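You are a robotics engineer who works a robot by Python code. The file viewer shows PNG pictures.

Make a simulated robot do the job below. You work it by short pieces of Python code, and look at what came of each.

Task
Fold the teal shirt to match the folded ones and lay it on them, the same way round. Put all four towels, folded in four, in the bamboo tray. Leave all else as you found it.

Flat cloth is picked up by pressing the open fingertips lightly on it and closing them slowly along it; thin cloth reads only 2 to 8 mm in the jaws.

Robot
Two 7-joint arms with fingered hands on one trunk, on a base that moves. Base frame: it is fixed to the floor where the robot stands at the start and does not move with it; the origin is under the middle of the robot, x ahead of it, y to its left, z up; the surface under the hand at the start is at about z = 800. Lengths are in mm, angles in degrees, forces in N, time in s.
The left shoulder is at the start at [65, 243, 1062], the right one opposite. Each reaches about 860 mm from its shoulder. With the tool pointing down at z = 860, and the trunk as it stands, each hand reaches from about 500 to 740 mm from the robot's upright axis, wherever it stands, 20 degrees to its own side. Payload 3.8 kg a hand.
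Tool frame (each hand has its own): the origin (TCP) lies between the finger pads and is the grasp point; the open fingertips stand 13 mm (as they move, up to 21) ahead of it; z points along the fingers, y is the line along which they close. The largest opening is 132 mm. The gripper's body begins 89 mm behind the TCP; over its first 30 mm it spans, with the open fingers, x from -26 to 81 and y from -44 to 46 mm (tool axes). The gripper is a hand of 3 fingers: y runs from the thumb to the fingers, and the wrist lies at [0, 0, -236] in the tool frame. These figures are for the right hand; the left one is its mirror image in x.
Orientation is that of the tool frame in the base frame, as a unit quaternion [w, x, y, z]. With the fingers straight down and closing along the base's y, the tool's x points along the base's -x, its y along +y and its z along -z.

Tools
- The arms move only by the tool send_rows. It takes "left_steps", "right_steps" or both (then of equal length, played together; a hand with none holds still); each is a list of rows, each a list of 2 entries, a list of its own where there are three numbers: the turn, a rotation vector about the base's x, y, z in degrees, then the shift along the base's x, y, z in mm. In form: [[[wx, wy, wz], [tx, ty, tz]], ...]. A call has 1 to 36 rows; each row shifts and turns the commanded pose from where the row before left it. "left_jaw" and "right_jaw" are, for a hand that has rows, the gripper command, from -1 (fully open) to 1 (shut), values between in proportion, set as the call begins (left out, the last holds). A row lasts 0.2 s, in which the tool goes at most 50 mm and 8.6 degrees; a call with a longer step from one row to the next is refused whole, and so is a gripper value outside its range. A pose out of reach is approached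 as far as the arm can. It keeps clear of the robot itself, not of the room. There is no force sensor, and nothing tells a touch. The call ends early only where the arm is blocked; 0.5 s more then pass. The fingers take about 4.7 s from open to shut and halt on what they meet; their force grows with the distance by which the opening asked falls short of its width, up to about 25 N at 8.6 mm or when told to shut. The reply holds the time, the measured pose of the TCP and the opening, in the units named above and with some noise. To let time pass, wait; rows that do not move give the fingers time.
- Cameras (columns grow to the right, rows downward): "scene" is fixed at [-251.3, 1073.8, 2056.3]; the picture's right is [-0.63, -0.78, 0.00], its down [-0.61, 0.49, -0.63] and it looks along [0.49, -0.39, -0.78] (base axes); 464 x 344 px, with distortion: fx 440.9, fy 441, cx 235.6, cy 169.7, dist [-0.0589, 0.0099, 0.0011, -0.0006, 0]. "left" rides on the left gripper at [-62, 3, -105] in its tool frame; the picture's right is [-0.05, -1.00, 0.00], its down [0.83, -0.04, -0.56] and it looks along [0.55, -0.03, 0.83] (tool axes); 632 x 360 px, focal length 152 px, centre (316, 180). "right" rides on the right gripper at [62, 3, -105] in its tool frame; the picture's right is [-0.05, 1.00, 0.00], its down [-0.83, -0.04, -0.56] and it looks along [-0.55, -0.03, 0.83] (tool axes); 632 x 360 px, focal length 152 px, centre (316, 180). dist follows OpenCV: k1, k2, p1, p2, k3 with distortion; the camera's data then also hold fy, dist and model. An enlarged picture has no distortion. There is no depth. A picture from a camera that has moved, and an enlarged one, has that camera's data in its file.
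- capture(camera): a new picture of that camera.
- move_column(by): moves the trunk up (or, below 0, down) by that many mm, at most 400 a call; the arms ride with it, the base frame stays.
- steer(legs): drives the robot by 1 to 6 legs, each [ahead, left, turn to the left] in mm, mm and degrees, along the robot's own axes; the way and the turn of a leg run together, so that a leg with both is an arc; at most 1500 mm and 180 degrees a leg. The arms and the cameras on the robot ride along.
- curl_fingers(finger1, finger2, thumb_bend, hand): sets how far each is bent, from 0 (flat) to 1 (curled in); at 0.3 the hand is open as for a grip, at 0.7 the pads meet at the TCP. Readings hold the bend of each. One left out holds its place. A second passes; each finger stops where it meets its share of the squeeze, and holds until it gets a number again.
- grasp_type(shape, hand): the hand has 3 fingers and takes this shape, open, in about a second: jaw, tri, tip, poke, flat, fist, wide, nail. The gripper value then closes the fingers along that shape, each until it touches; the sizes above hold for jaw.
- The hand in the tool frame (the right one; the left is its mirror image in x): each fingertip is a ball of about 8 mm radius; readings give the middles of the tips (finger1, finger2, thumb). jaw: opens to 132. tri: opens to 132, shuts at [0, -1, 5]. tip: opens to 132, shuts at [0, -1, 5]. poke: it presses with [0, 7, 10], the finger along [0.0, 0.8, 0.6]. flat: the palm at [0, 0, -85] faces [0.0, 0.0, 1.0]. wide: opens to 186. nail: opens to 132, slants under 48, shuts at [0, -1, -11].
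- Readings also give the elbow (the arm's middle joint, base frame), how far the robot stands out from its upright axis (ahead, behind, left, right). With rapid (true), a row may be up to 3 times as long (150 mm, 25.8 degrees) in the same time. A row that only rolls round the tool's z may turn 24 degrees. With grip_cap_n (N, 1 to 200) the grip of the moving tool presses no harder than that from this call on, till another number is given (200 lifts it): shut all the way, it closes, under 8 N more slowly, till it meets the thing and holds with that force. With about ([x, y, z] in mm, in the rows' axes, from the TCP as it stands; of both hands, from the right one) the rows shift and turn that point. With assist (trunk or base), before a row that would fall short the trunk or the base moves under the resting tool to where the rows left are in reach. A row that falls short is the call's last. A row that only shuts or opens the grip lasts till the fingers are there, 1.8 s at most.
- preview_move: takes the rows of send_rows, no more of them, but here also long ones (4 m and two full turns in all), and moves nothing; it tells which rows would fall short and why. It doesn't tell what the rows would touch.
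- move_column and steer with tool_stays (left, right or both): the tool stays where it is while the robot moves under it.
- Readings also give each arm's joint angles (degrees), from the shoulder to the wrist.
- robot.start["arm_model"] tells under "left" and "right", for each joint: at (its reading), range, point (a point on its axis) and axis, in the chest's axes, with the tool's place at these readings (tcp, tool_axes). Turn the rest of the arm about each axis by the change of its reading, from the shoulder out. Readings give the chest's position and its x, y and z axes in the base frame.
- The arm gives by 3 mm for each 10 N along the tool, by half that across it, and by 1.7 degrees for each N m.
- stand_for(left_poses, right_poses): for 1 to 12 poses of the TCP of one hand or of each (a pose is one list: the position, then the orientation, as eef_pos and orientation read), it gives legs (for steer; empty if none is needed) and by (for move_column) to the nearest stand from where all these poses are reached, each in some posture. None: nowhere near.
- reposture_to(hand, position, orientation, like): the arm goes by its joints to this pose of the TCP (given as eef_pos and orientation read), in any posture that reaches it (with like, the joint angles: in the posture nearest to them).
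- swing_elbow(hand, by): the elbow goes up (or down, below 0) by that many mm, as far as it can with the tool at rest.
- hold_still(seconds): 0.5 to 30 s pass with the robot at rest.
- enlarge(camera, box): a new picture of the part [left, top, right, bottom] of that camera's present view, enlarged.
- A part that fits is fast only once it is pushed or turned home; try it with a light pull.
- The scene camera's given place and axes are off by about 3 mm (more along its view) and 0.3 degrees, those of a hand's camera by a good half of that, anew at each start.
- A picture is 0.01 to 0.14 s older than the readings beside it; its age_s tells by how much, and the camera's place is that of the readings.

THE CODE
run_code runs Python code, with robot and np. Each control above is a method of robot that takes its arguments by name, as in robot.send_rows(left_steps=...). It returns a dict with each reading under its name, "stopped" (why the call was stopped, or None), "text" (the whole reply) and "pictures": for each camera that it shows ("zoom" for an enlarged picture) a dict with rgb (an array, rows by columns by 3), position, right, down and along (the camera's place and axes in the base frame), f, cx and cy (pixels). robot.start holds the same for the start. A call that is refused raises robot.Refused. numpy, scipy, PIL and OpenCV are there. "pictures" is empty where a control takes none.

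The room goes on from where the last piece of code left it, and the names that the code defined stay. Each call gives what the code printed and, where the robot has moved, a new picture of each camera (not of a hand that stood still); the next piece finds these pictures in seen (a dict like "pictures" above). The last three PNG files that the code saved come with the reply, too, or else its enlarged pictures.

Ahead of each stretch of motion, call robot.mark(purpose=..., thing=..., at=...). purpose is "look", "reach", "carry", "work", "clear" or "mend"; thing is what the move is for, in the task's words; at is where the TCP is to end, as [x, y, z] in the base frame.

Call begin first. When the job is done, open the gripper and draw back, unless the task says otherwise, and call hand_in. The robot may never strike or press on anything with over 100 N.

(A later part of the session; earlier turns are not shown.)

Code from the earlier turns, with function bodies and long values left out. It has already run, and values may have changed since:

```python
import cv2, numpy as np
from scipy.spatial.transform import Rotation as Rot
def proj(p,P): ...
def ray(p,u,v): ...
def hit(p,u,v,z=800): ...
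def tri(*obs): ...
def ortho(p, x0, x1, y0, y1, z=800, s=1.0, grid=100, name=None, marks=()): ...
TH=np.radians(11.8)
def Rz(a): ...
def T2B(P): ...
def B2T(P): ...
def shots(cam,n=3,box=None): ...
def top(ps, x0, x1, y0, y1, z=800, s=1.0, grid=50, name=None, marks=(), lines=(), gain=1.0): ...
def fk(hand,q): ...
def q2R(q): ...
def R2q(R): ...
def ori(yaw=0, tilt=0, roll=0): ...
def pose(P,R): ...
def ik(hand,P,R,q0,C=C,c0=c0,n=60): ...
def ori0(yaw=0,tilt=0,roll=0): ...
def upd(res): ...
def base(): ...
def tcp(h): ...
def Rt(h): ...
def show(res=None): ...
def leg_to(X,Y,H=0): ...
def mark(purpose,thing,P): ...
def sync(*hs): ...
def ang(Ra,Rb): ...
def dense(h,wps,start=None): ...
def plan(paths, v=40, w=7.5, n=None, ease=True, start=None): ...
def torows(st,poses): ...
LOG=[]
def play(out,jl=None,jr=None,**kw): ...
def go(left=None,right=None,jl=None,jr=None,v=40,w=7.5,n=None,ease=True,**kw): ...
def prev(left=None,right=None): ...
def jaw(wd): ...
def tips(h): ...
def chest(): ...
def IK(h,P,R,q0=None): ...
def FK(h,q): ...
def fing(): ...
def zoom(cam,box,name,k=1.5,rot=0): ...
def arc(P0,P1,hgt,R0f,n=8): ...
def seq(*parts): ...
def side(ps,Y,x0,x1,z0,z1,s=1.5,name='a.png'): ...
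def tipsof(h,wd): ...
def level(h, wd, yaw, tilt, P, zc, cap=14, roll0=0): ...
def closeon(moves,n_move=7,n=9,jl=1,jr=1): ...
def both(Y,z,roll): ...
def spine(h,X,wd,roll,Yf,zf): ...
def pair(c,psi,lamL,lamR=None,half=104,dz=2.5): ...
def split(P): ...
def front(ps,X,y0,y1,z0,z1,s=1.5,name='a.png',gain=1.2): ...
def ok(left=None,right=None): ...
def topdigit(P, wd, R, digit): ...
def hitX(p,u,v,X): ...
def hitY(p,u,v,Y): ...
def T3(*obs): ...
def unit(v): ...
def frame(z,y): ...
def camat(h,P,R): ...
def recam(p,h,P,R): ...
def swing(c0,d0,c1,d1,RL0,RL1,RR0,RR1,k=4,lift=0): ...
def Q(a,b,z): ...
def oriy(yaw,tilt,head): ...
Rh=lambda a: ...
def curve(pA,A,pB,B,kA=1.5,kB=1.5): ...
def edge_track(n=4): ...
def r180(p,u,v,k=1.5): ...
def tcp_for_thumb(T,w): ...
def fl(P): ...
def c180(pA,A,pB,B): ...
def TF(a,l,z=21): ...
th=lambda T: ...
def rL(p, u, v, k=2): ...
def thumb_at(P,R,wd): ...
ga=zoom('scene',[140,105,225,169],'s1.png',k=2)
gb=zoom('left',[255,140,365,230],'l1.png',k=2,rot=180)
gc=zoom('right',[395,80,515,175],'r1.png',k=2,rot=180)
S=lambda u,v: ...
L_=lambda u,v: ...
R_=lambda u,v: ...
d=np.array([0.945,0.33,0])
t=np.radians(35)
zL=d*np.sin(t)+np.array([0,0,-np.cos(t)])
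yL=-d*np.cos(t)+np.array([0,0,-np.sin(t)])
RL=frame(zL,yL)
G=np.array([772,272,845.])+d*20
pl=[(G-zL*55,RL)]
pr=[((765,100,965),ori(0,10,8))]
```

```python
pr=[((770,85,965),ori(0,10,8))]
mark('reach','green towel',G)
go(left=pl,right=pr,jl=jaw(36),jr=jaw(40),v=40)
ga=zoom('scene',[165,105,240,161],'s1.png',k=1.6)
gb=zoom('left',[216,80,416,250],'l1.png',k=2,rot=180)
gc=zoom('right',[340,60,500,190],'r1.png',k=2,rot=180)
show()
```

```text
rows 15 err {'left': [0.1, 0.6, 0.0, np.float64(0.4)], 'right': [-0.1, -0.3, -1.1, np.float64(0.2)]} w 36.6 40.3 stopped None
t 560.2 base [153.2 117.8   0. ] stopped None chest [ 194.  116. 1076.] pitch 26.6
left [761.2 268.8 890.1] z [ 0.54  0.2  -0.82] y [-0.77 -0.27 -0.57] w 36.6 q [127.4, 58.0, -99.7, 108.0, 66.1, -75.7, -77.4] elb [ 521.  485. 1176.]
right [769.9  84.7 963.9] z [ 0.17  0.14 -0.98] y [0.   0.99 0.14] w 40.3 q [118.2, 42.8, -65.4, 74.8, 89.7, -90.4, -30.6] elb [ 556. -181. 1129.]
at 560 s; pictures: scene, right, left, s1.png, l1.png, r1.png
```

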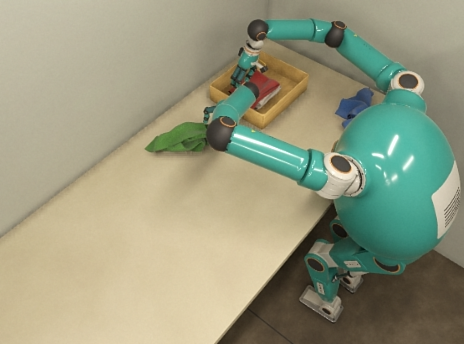

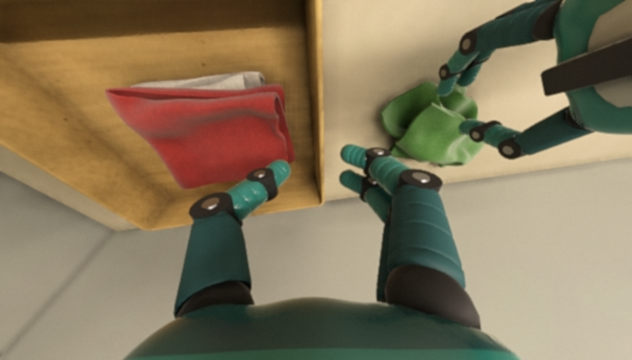

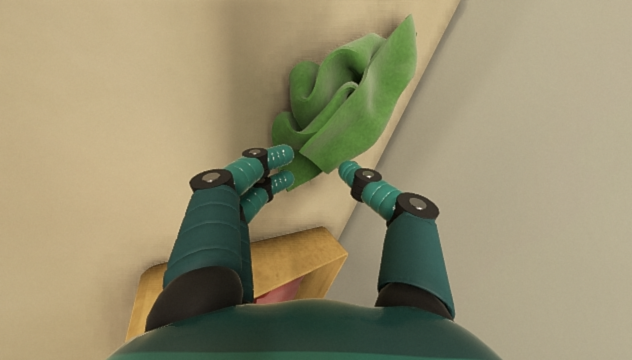

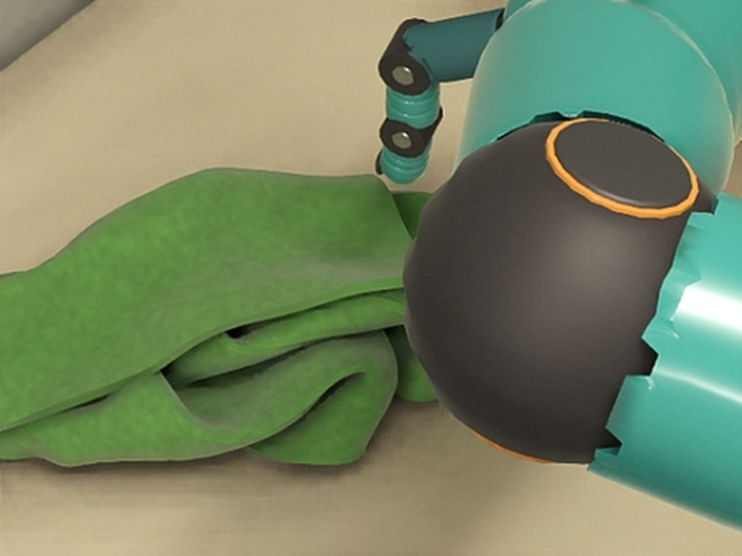

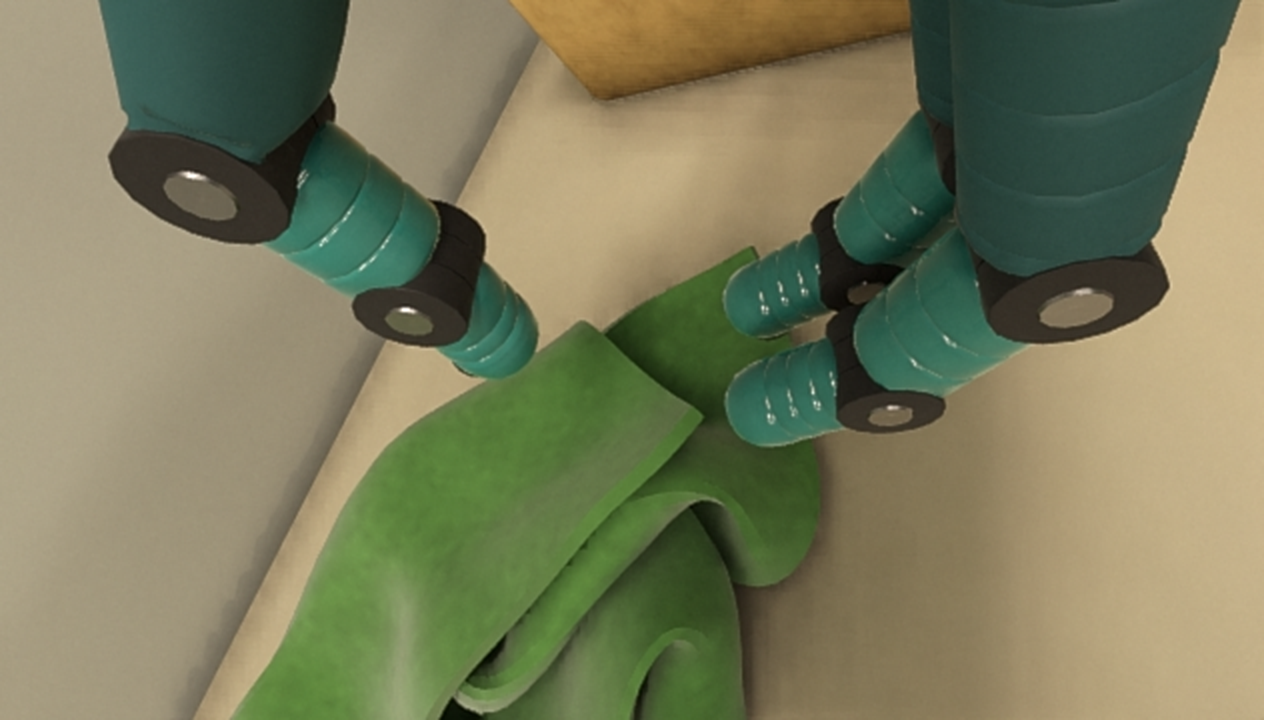

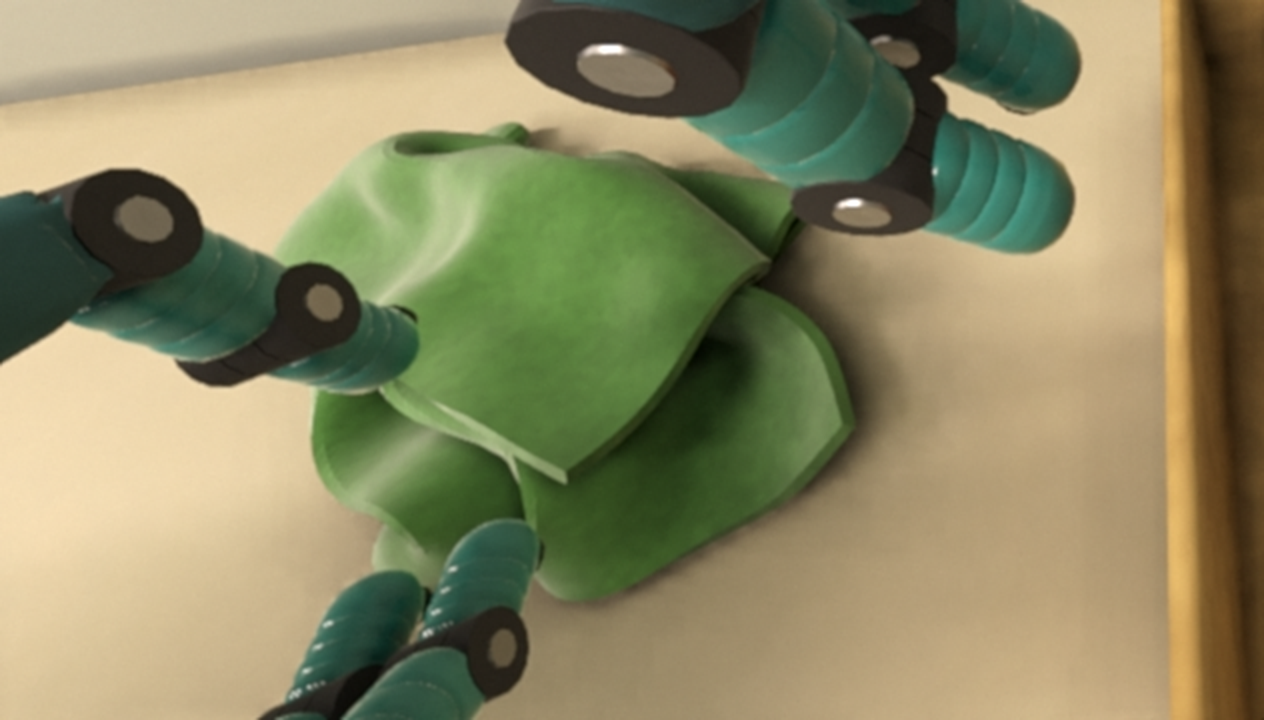

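```python
print('C1',T3(L_(702,417),R_(567,476)))
print('fold1',T3(L_(585,321),R_(768,263)))
print('C2',T3(L_(753,248),R_(852,425)))
print('under loop',T3(L_(705,498),R_(515,462)),T3(L_(720,505),R_(525,490)))
print('tongue',T3(L_(790,575),R_(560,592)))
print('e13',T3(L_(600,530),R_(440,405)))
# calibration: left thumb tip as seen by right cam
print(tips('left').round(1)); print([ (np.array(gc['rgb'].shape[1::-1])-1-proj(gc,T2B(t)))*2 for t in tips('left')])
print([ (np.array(gb['rgb'].shape[1::-1])-1-proj(gb,T2B(t)))*2 for t in tips('left')])
```

```text
C1 (array([770.4, 271.3, 846.7]), array([0.9, 0.9]))
fold1 (array([834.4, 242.4, 835.6]), array([1.4, 1.4]))
C2 (array([785.6, 208.6, 822.9]), array([0.4, 0.4]))
under loop (array([771.9, 289.5, 842.8]), array([5.9, 5.9])) (array([768.5, 289.3, 837.3]), array([3.8, 3.8]))
tongue (array([756.3, 297.2, 805.8]), array([1.6, 1.6]))
e13 (array([784.2, 304. , 859. ]), array([4.6, 4.6]))
[[740.  274.1 870.7]
 [747.6 251.6 871.6]
 [784.5 276.4 902.4]]
[array([412.34638735, 597.39555063]), array([523.59691479, 546.78119502]), array([403.93702079, 338.34115588])]
[array([764.90172462, 407.72576244]), array([756.2435737 , 297.12487428]), array([487.09246071, 332.78750358])]
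at 560 s; pictures: none, as the robot has not moved
```

```python
G=np.array([794,274,850.])
p=[(G+np.array([-14,-4,6]),RL),(G+np.array([-8,-2.5,0]),RL)]
mark('reach','green towel',G)
go(left=p,v=18)
closeon({'left':(G,RL)},n_move=4,n=7)
fing()
gb=zoom('left',[216,80,416,250],'l1.png',k=2,rot=180)
gc=zoom('right',[340,60,500,190],'r1.png',k=2,rot=180)
```

```text
rows 5 err {'left': [-0.1, 1.3, -0.1, np.float64(0.4)]} w 36.6 40.3 stopped None
rows 7 err {'left': [0.0, 1.1, -0.2, np.float64(0.3)]} w 0.0 40.3 stopped None
left [[-12.2, 6.2, 7.2], [11.9, 6.3, 7.4], [0.2, -9.4, 6.2]] [0.7, 0.7, 0.7] tipz [840.4 840.1 850.1]
right [[12.1, 27.9, 4.7], [-11.9, 27.7, 4.9], [-0.5, -28.5, 3.6]] [0.58, 0.58, 0.58] tipz [961.4 965.3 956.6]
at 563 s; pictures: scene, left, l1.png, r1.png
```

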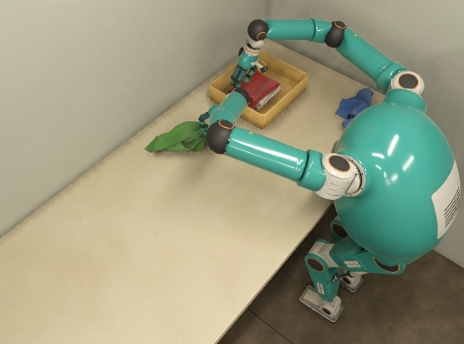

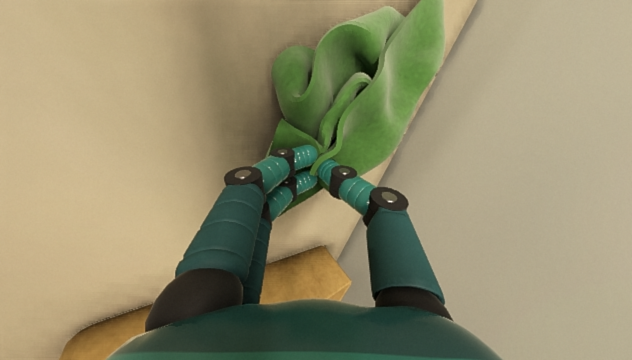

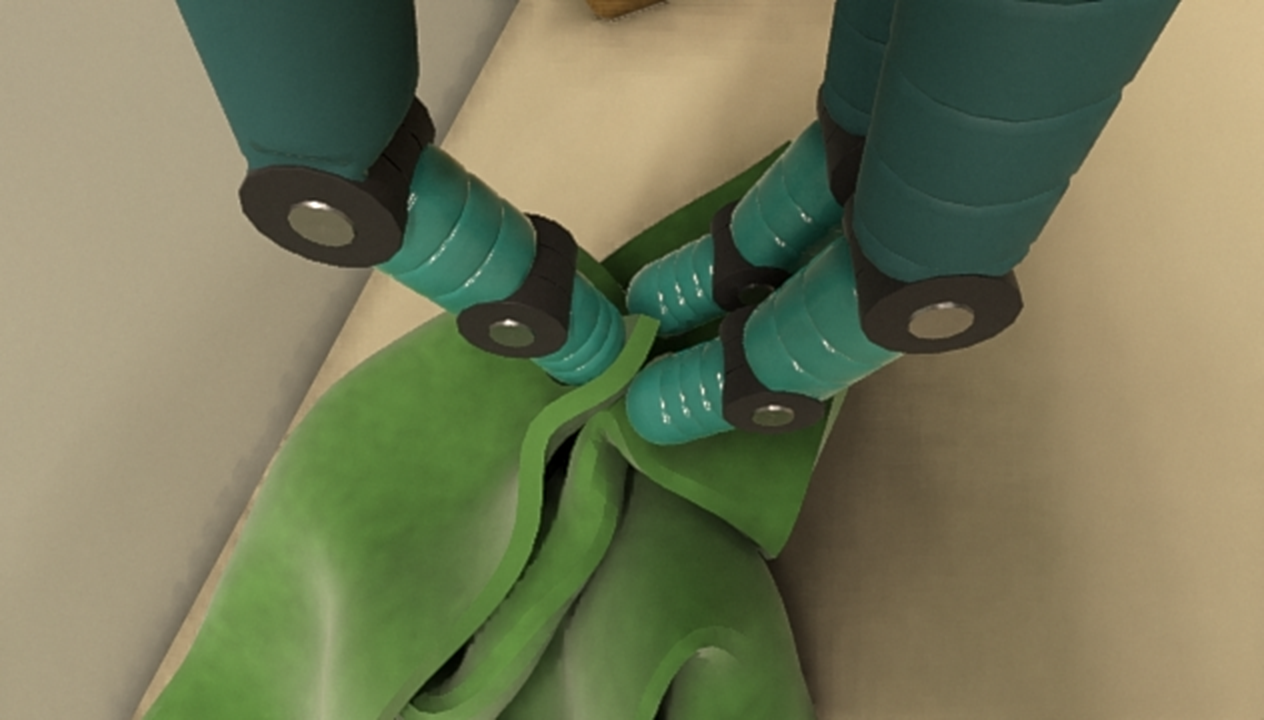

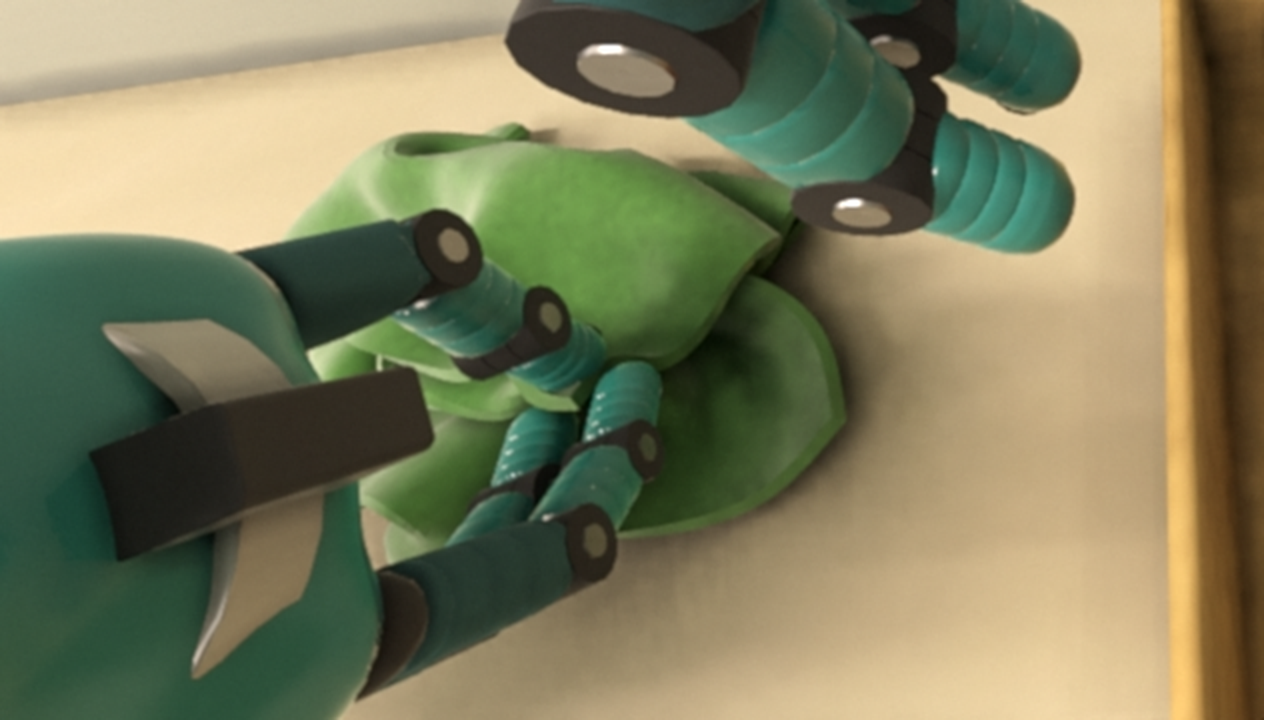

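```python
p=[((796,285,890),RL),((785,345,955),ori(98,28,-4))]
mark('work','green towel',p[-1][0])
if ok(left=p): go(left=p,v=22)
fing()
ga=zoom('scene',[140,80,250,162],'s1.png',k=1.6)
gb=zoom('left',[196,60,436,260],'l1.png',k=1.6,rot=180)
gc=zoom('right',[340,40,560,220],'r1.png',k=2,rot=180)
```

```text
rows 8 err {'left': [-0.3, 1.2, 0.0, np.float64(0.1)]} w 0.0 40.3 stopped None
left [[-11.3, 5.3, 5.9], [12.3, 3.9, 6.4], [-0.2, -7.4, 5.5]] [0.71, 0.71, 0.7] tipz [945.9 949.3 953.5]
right [[12.1, 27.9, 4.7], [-11.9, 27.7, 4.9], [-0.5, -28.5, 3.6]] [0.58, 0.58, 0.58] tipz [961.3 965.2 956.5]
at 566 s; pictures: scene, left, s1.png, l1.png, r1.png
```

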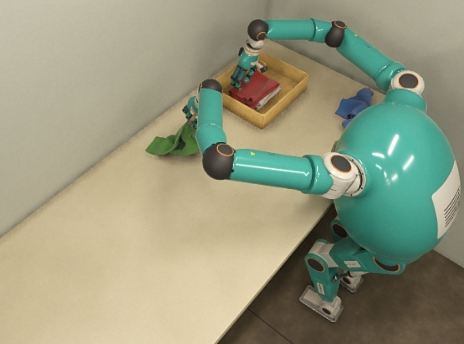

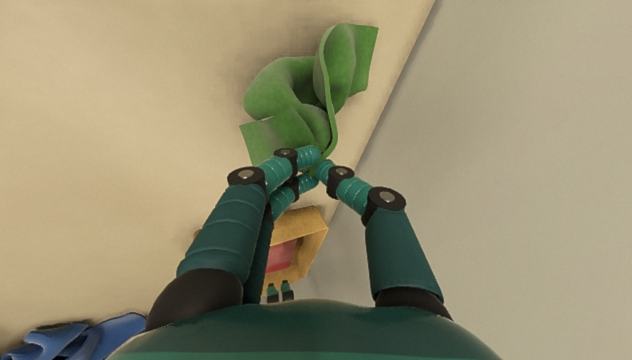

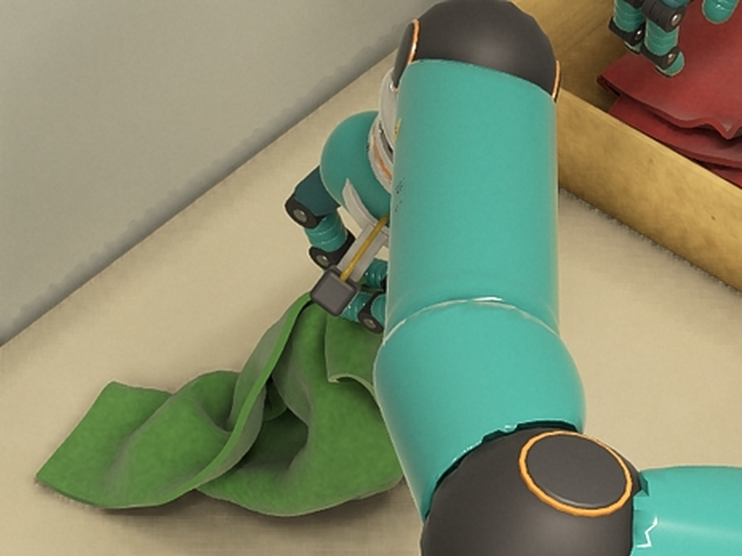

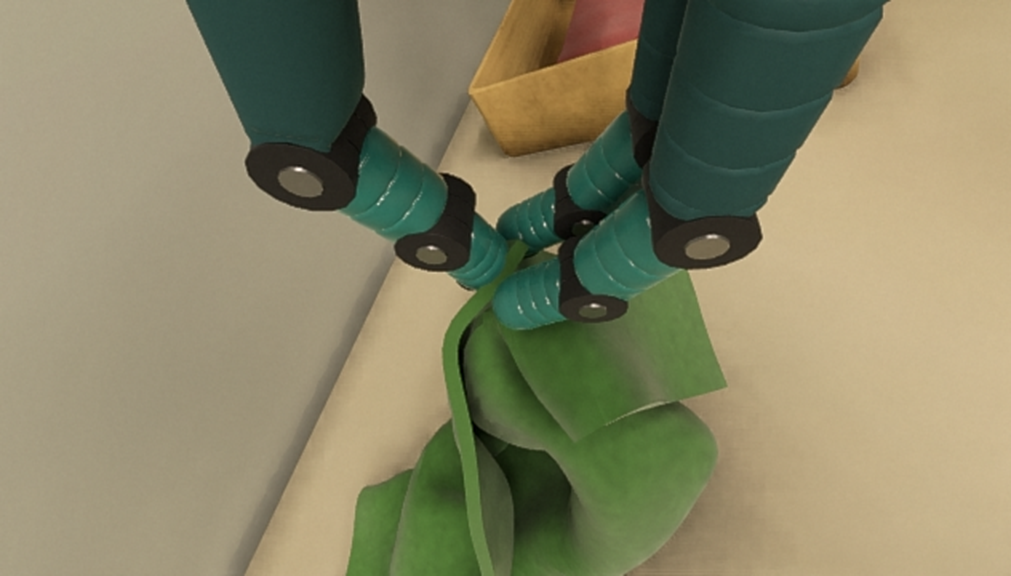

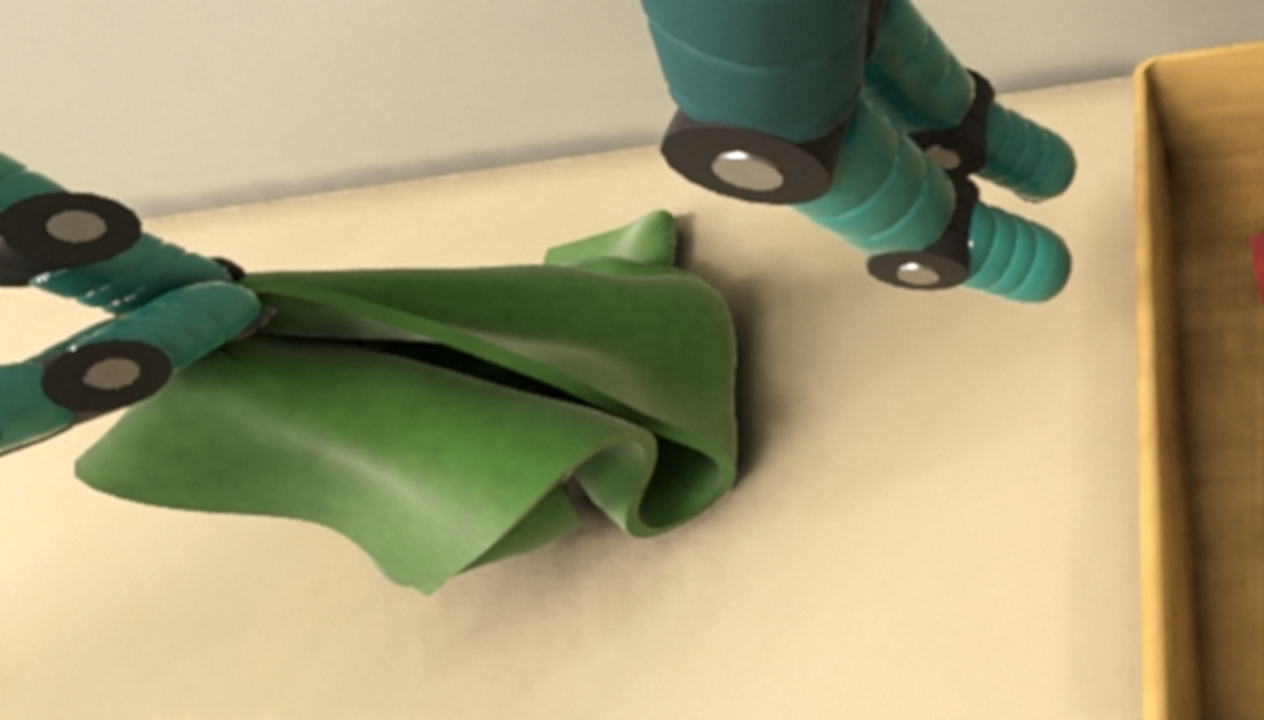

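```python
L_=lambda u,v:r180(gb,u,v,1.6)
print('C2?',T3(L_(687,270),R_(428,590)),T3(L_(727,385),R_(428,590)))
print('pt',T3(L_(727,385),R_(80,470)),T3(L_(575,440),R_(80,470)))
z1=zoom('left',[262,110,368,190],'l1.png',k=2,rot=180)
z2=zoom('right',[470,80,590,180],'r1.png',k=2,rot=180)
z3=zoom('scene',[160,105,220,160],'s1.png',k=2)
```

```text
C2? (array([739.3, 307.9, 883.7]), array([8.1, 8.1])) (array([737.8, 341.7, 857.3]), array([0.8, 0.8]))
pt (array([743.2, 368.7, 931.8]), array([10.6, 10.6])) (array([762.4, 385.4, 927.4]), array([5.2, 5.2]))
at 566 s; pictures: l1.png, r1.png, s1.png
```

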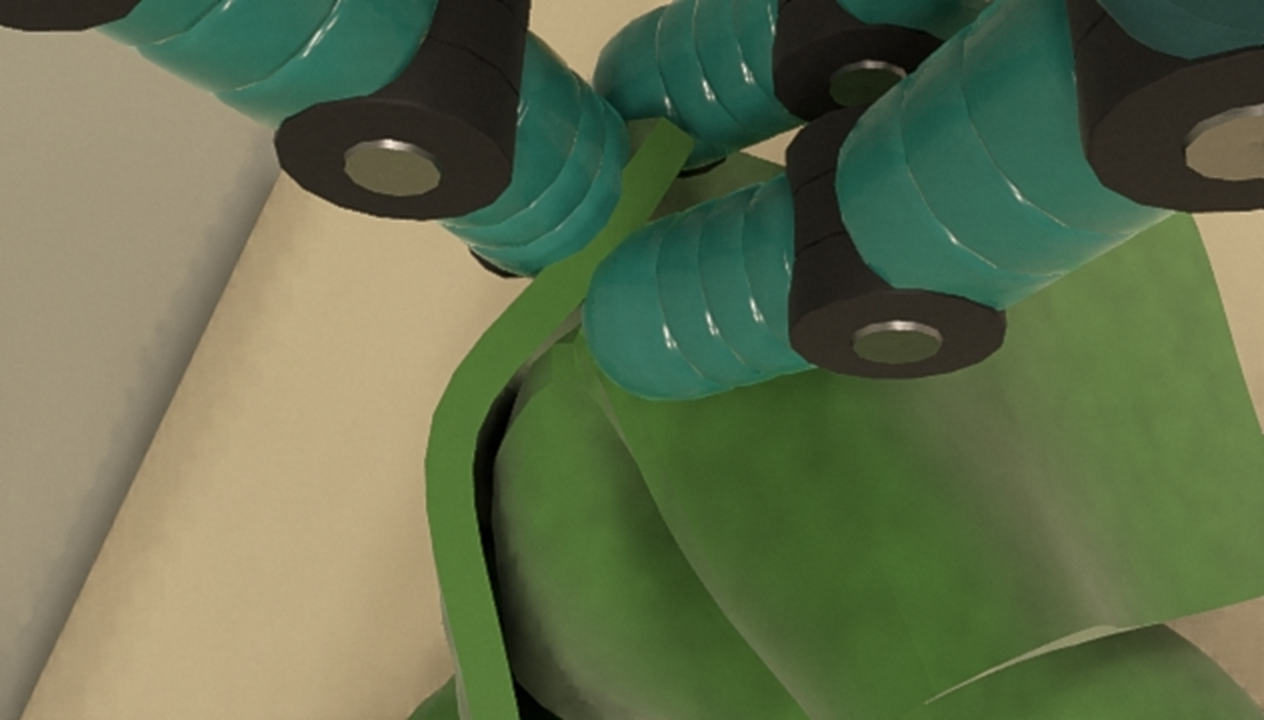

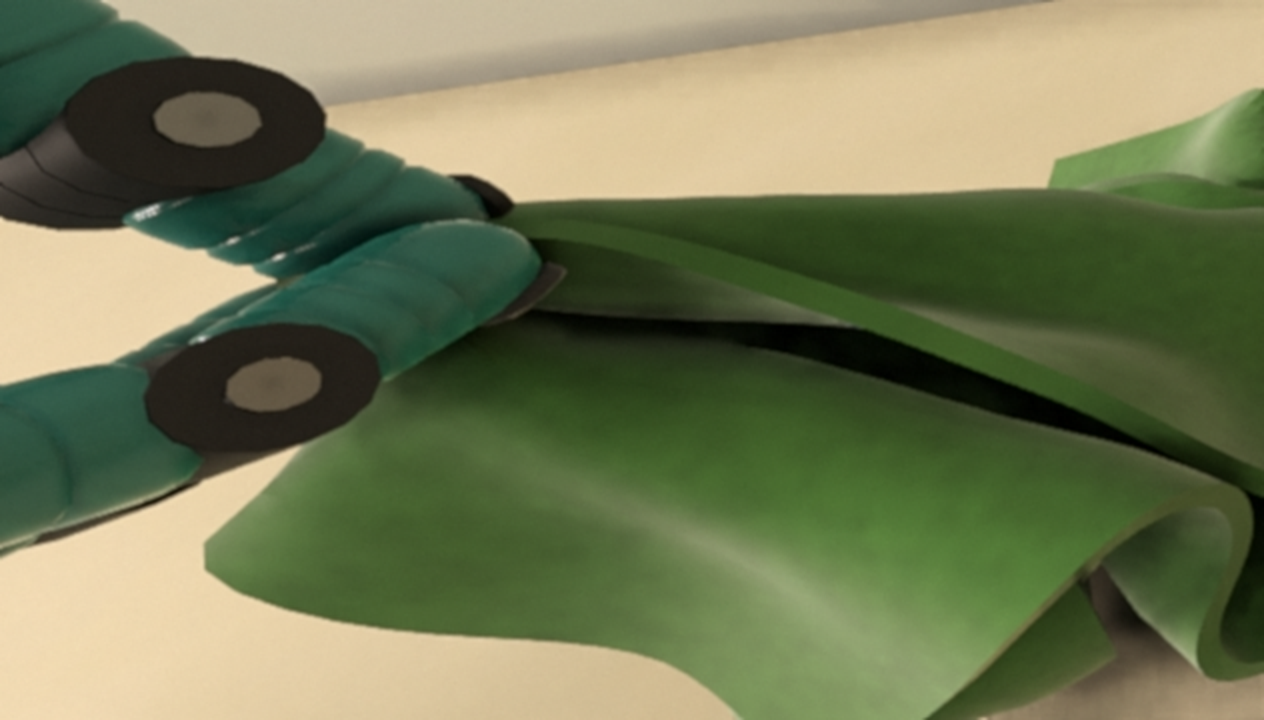

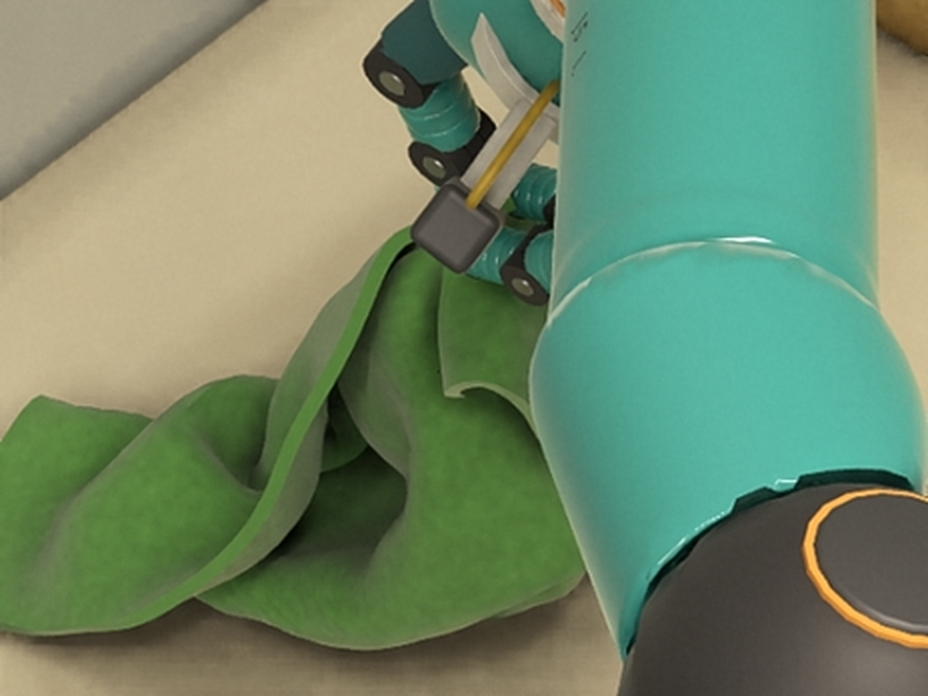

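```python
def rayT(o):
    p,u,v=o; return B2T(p['position']),B2T(ray(p,u,v))
def online(o1,o2,o):
    c,d1=rayT(o1);_,d2=rayT(o2);n=np.cross(d1,d2);c2,d=rayT(o)
    return c2+d*((c-c2)@n)/(d@n)
C2=T3(L_(727,385),R_(428,590))[0]
for uv in [(470,560),(520,515),(570,470)]: print('e21',online(L_(727,385),L_(687,270),R_(*uv)).round(0))
for uv in [(385,568),(350,535),(300,518)]: print('e24',online(L_(727,385),L_(660,403),R_(*uv)).round(0))
print(rayT(L_(727,385)),rayT(R_(428,590)))
z1=zoom('left',[220,100,320,185],'l1.png',k=2,rot=180)
z2=zoom('right',[420,50,540,140],'r1.png',k=2,rot=180)
```

```text
e21 [743. 325. 864.]
e21 [750. 297. 879.]
e21 [756. 272. 893.]
e24 [742. 347. 869.]
e24 [749. 354. 879.]
e24 [752. 360. 890.]
(array([ 724.49425343,  412.15366885, 1037.2       ]), array([ 0.07275419, -0.36410646, -0.92851134])) (array([ 691.30774365,   74.81125294, 1056.3       ]), array([ 0.13596881,  0.79426113, -0.59216698]))
at 566 s; pictures: l1.png, r1.png
```

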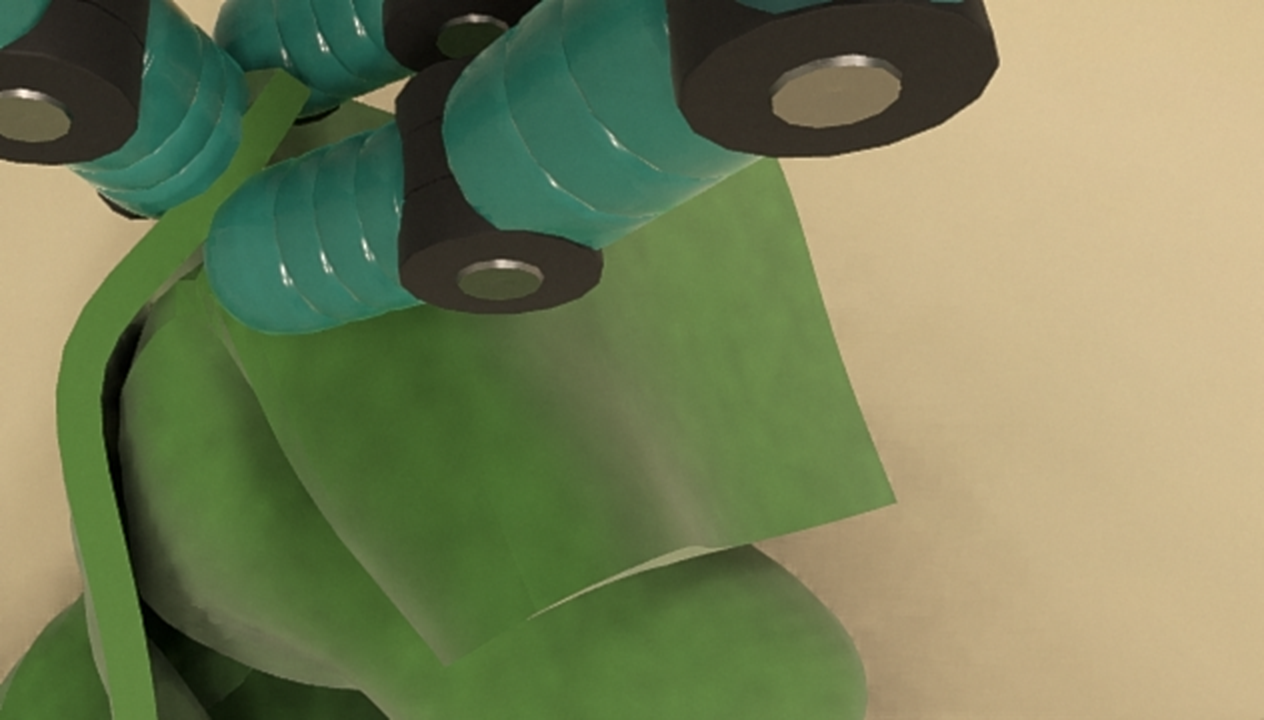

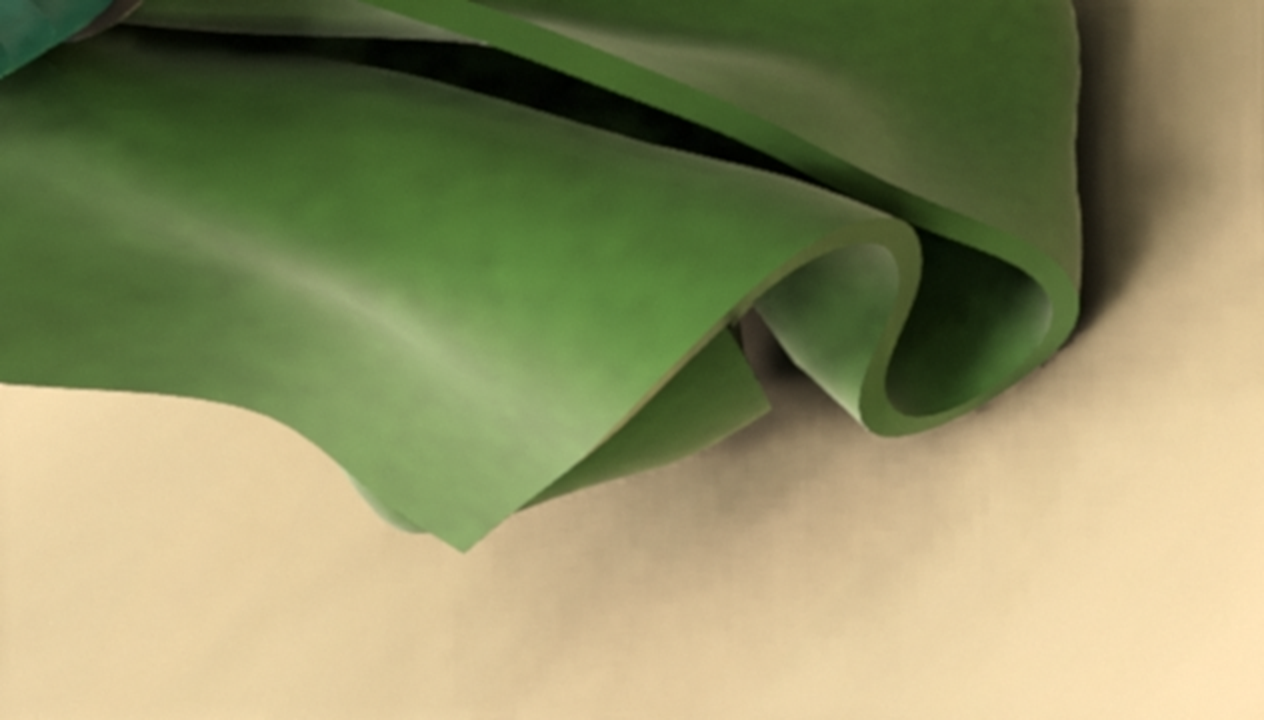

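```python
p=[((760,350,1080),ori(94,40,-4)),((680,350,1290),ori(90,56,-6))]
pr=[((680,60,985),ori(45,20,25))]
print(ok(left=p,right=pr+pr))
mark('work','green towel',p[-1][0])
go(left=p,right=pr,v=35)
fing();show()
ga=zoom('scene',[100,20,300,170],'s1.png',k=1.6)
gb=zoom('left',[126,20,506,300],'l1.png',k=1.6,rot=180)
gc=zoom('right',[0,0,632,360],'r1.png',k=2,rot=180)
```

```text
True
Traceback (most recent call last):
  File "code203", line 5, in <module>
    go(left=p,right=pr,v=35)
    ~~^^^^^^^^^^^^^^^^^^^^^^
  File "code9", line 53, in go
    return play(plan(paths,v,w,n,ease),jl,jr,**kw)
                ~~~~^^^^^^^^^^^^^^^^^^
  File "code9", line 16, in plan
    seg=[max(max(np.linalg.norm(W[h][i+1][0]-W[h][i][0])/v,ang(W[h][i][1],W[h][i+1][1])/w,1e-3) for h in W) for i in range(K-1)]
         ~~~^^^^^^^^^^^^^^^^^^^^^^^^^^^^^^^^^^^^^^^^^^^^^^^^^^^^^^^^^^^^^^^^^^^^^^^^^^^^^^^^^^^^^^^^^^^^^^^
  File "code9", line 16, in <genexpr>
    seg=[max(max(np.linalg.norm(W[h][i+1][0]-W[h][i][0])/v,ang(W[h][i][1],W[h][i+1][1])/w,1e-3) for h in W) for i in range(K-1)]
                                ~~~~^^^^^
IndexError: list index out of range
at 566 s; pictures: scene
```

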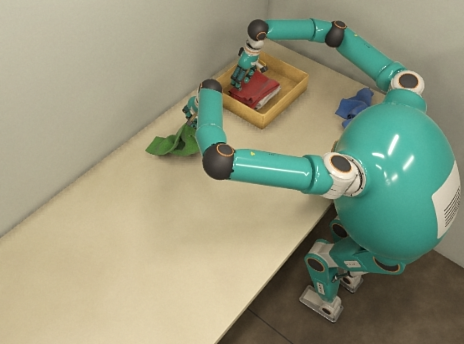

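```python
pr=[((735,90,985),ori(35,14,22)),((655,115,1015),ori(90,20,50))]
if ok(left=p,right=pr):
    go(left=p,right=pr,v=35)
fing();show()
ga=zoom('scene',[100,20,300,170],'s1.png',k=1.6)
gb=zoom('left',[126,20,506,300],'l1.png',k=1.6,rot=180)
gc=zoom('right',[0,0,632,360],'r1.png',k=2,rot=180)
```

```text
rows 14 err {'left': [-0.3, 0.7, -0.2, np.float64(0.3)], 'right': [-0.4, -0.2, -0.6, np.float64(0.2)]} w 0.0 40.3 stopped None
left [[-11.3, 5.3, 5.9], [12.3, 3.9, 6.4], [0.1, -6.6, 5.8]] [0.71, 0.71, 0.7] tipz [1281.  1284.3 1292. ]
right [[12.1, 27.9, 4.7], [-11.9, 27.7, 4.9], [-0.5, -28.5, 3.6]] [0.58, 0.58, 0.58] tipz [ 996.2 1014.5 1018.8]
t 569.4 base [153.2 117.8   0. ] stopped None chest [ 194.  116. 1075.] pitch 26.7
left [ 679.7  350.7 1289.8] z [ 0.83 -0.05 -0.56] y [-0.56 -0.09 -0.82] w 0.0 q [152.6, 86.7, -70.2, 108.6, 87.2, -89.0, -120.4] elb [ 378.  590. 1257.]
right [ 654.6  114.8 1014.4] z [ 0.34  0.72 -0.6 ] y [-0.94  0.26 -0.22] w 40.3 q [96.7, 67.8, -47.9, 122.8, 85.1, -52.8, -89.8] elb [ 486. -330. 1080.]
at 571 s; pictures: scene, right, left, s1.png, l1.png, r1.png
```

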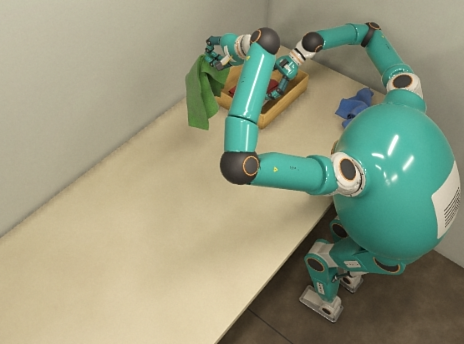

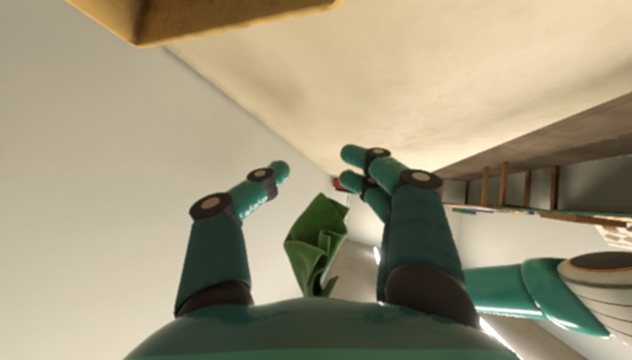

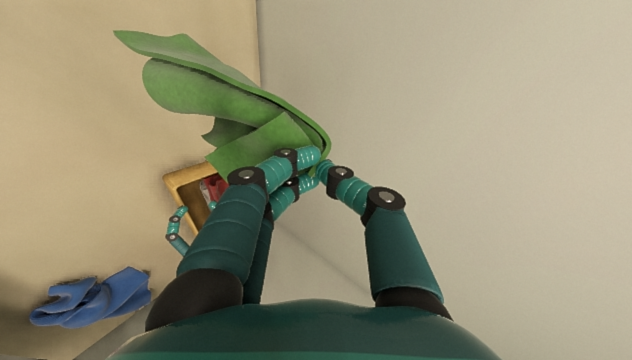

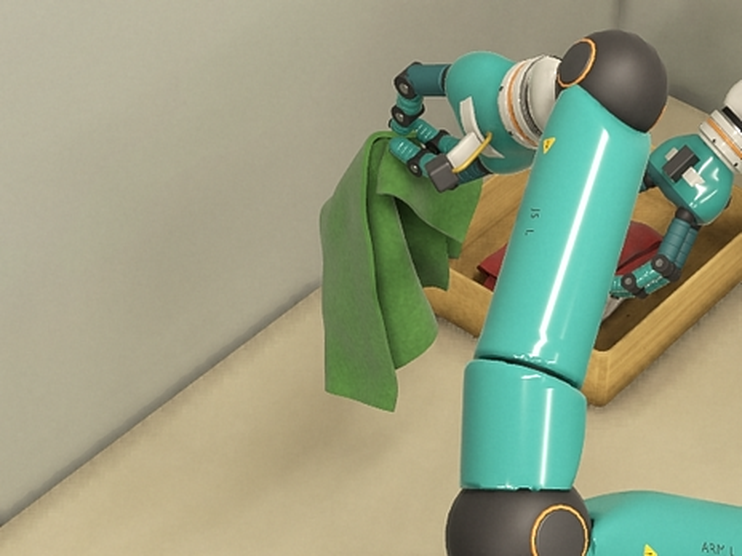

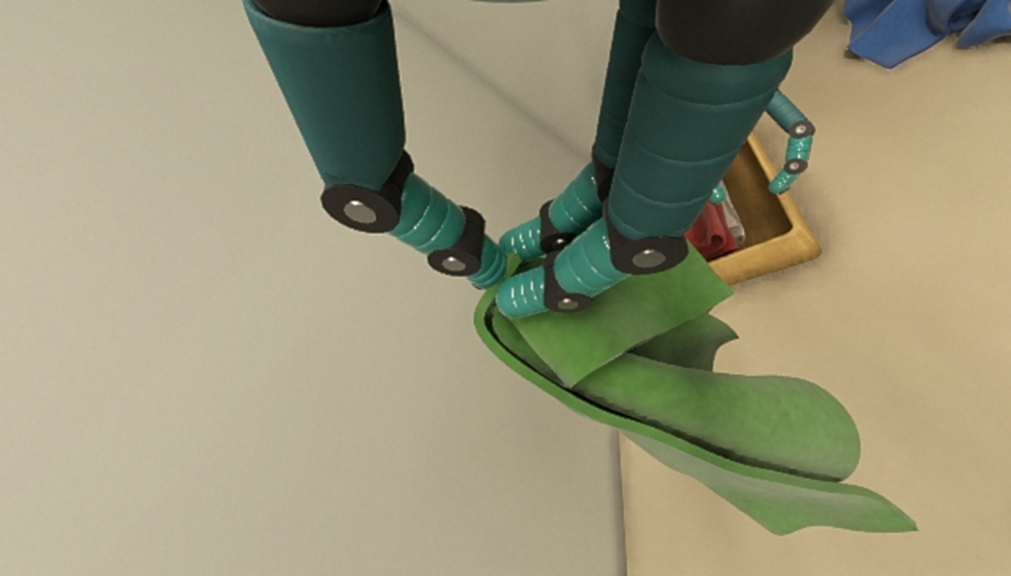

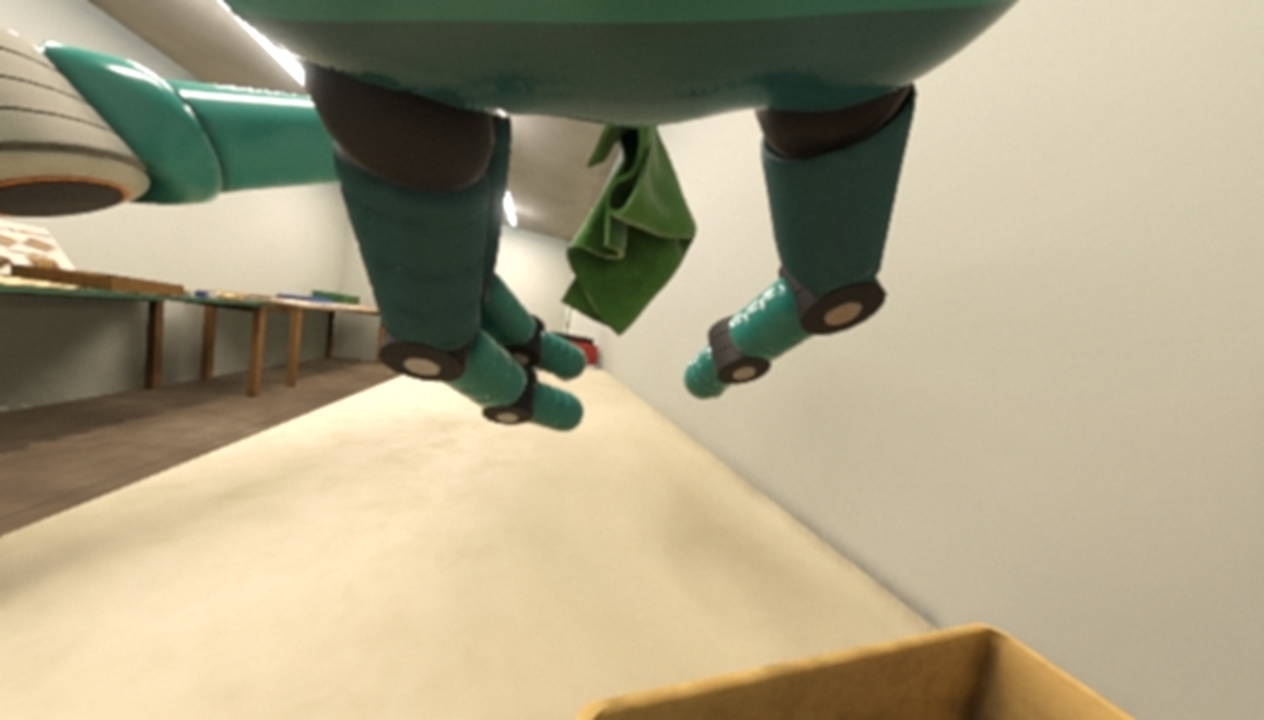

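```python
ga=zoom('scene',[175,45,255,135],'s1.png',k=2)
gb=zoom('left',[170,90,340,200],'l1.png',k=2,rot=180)
gc=zoom('right',[256,185,376,305],'r1.png',k=2,rot=180)
```

```text
at 573 s; pictures: s1.png, l1.png, r1.png
```

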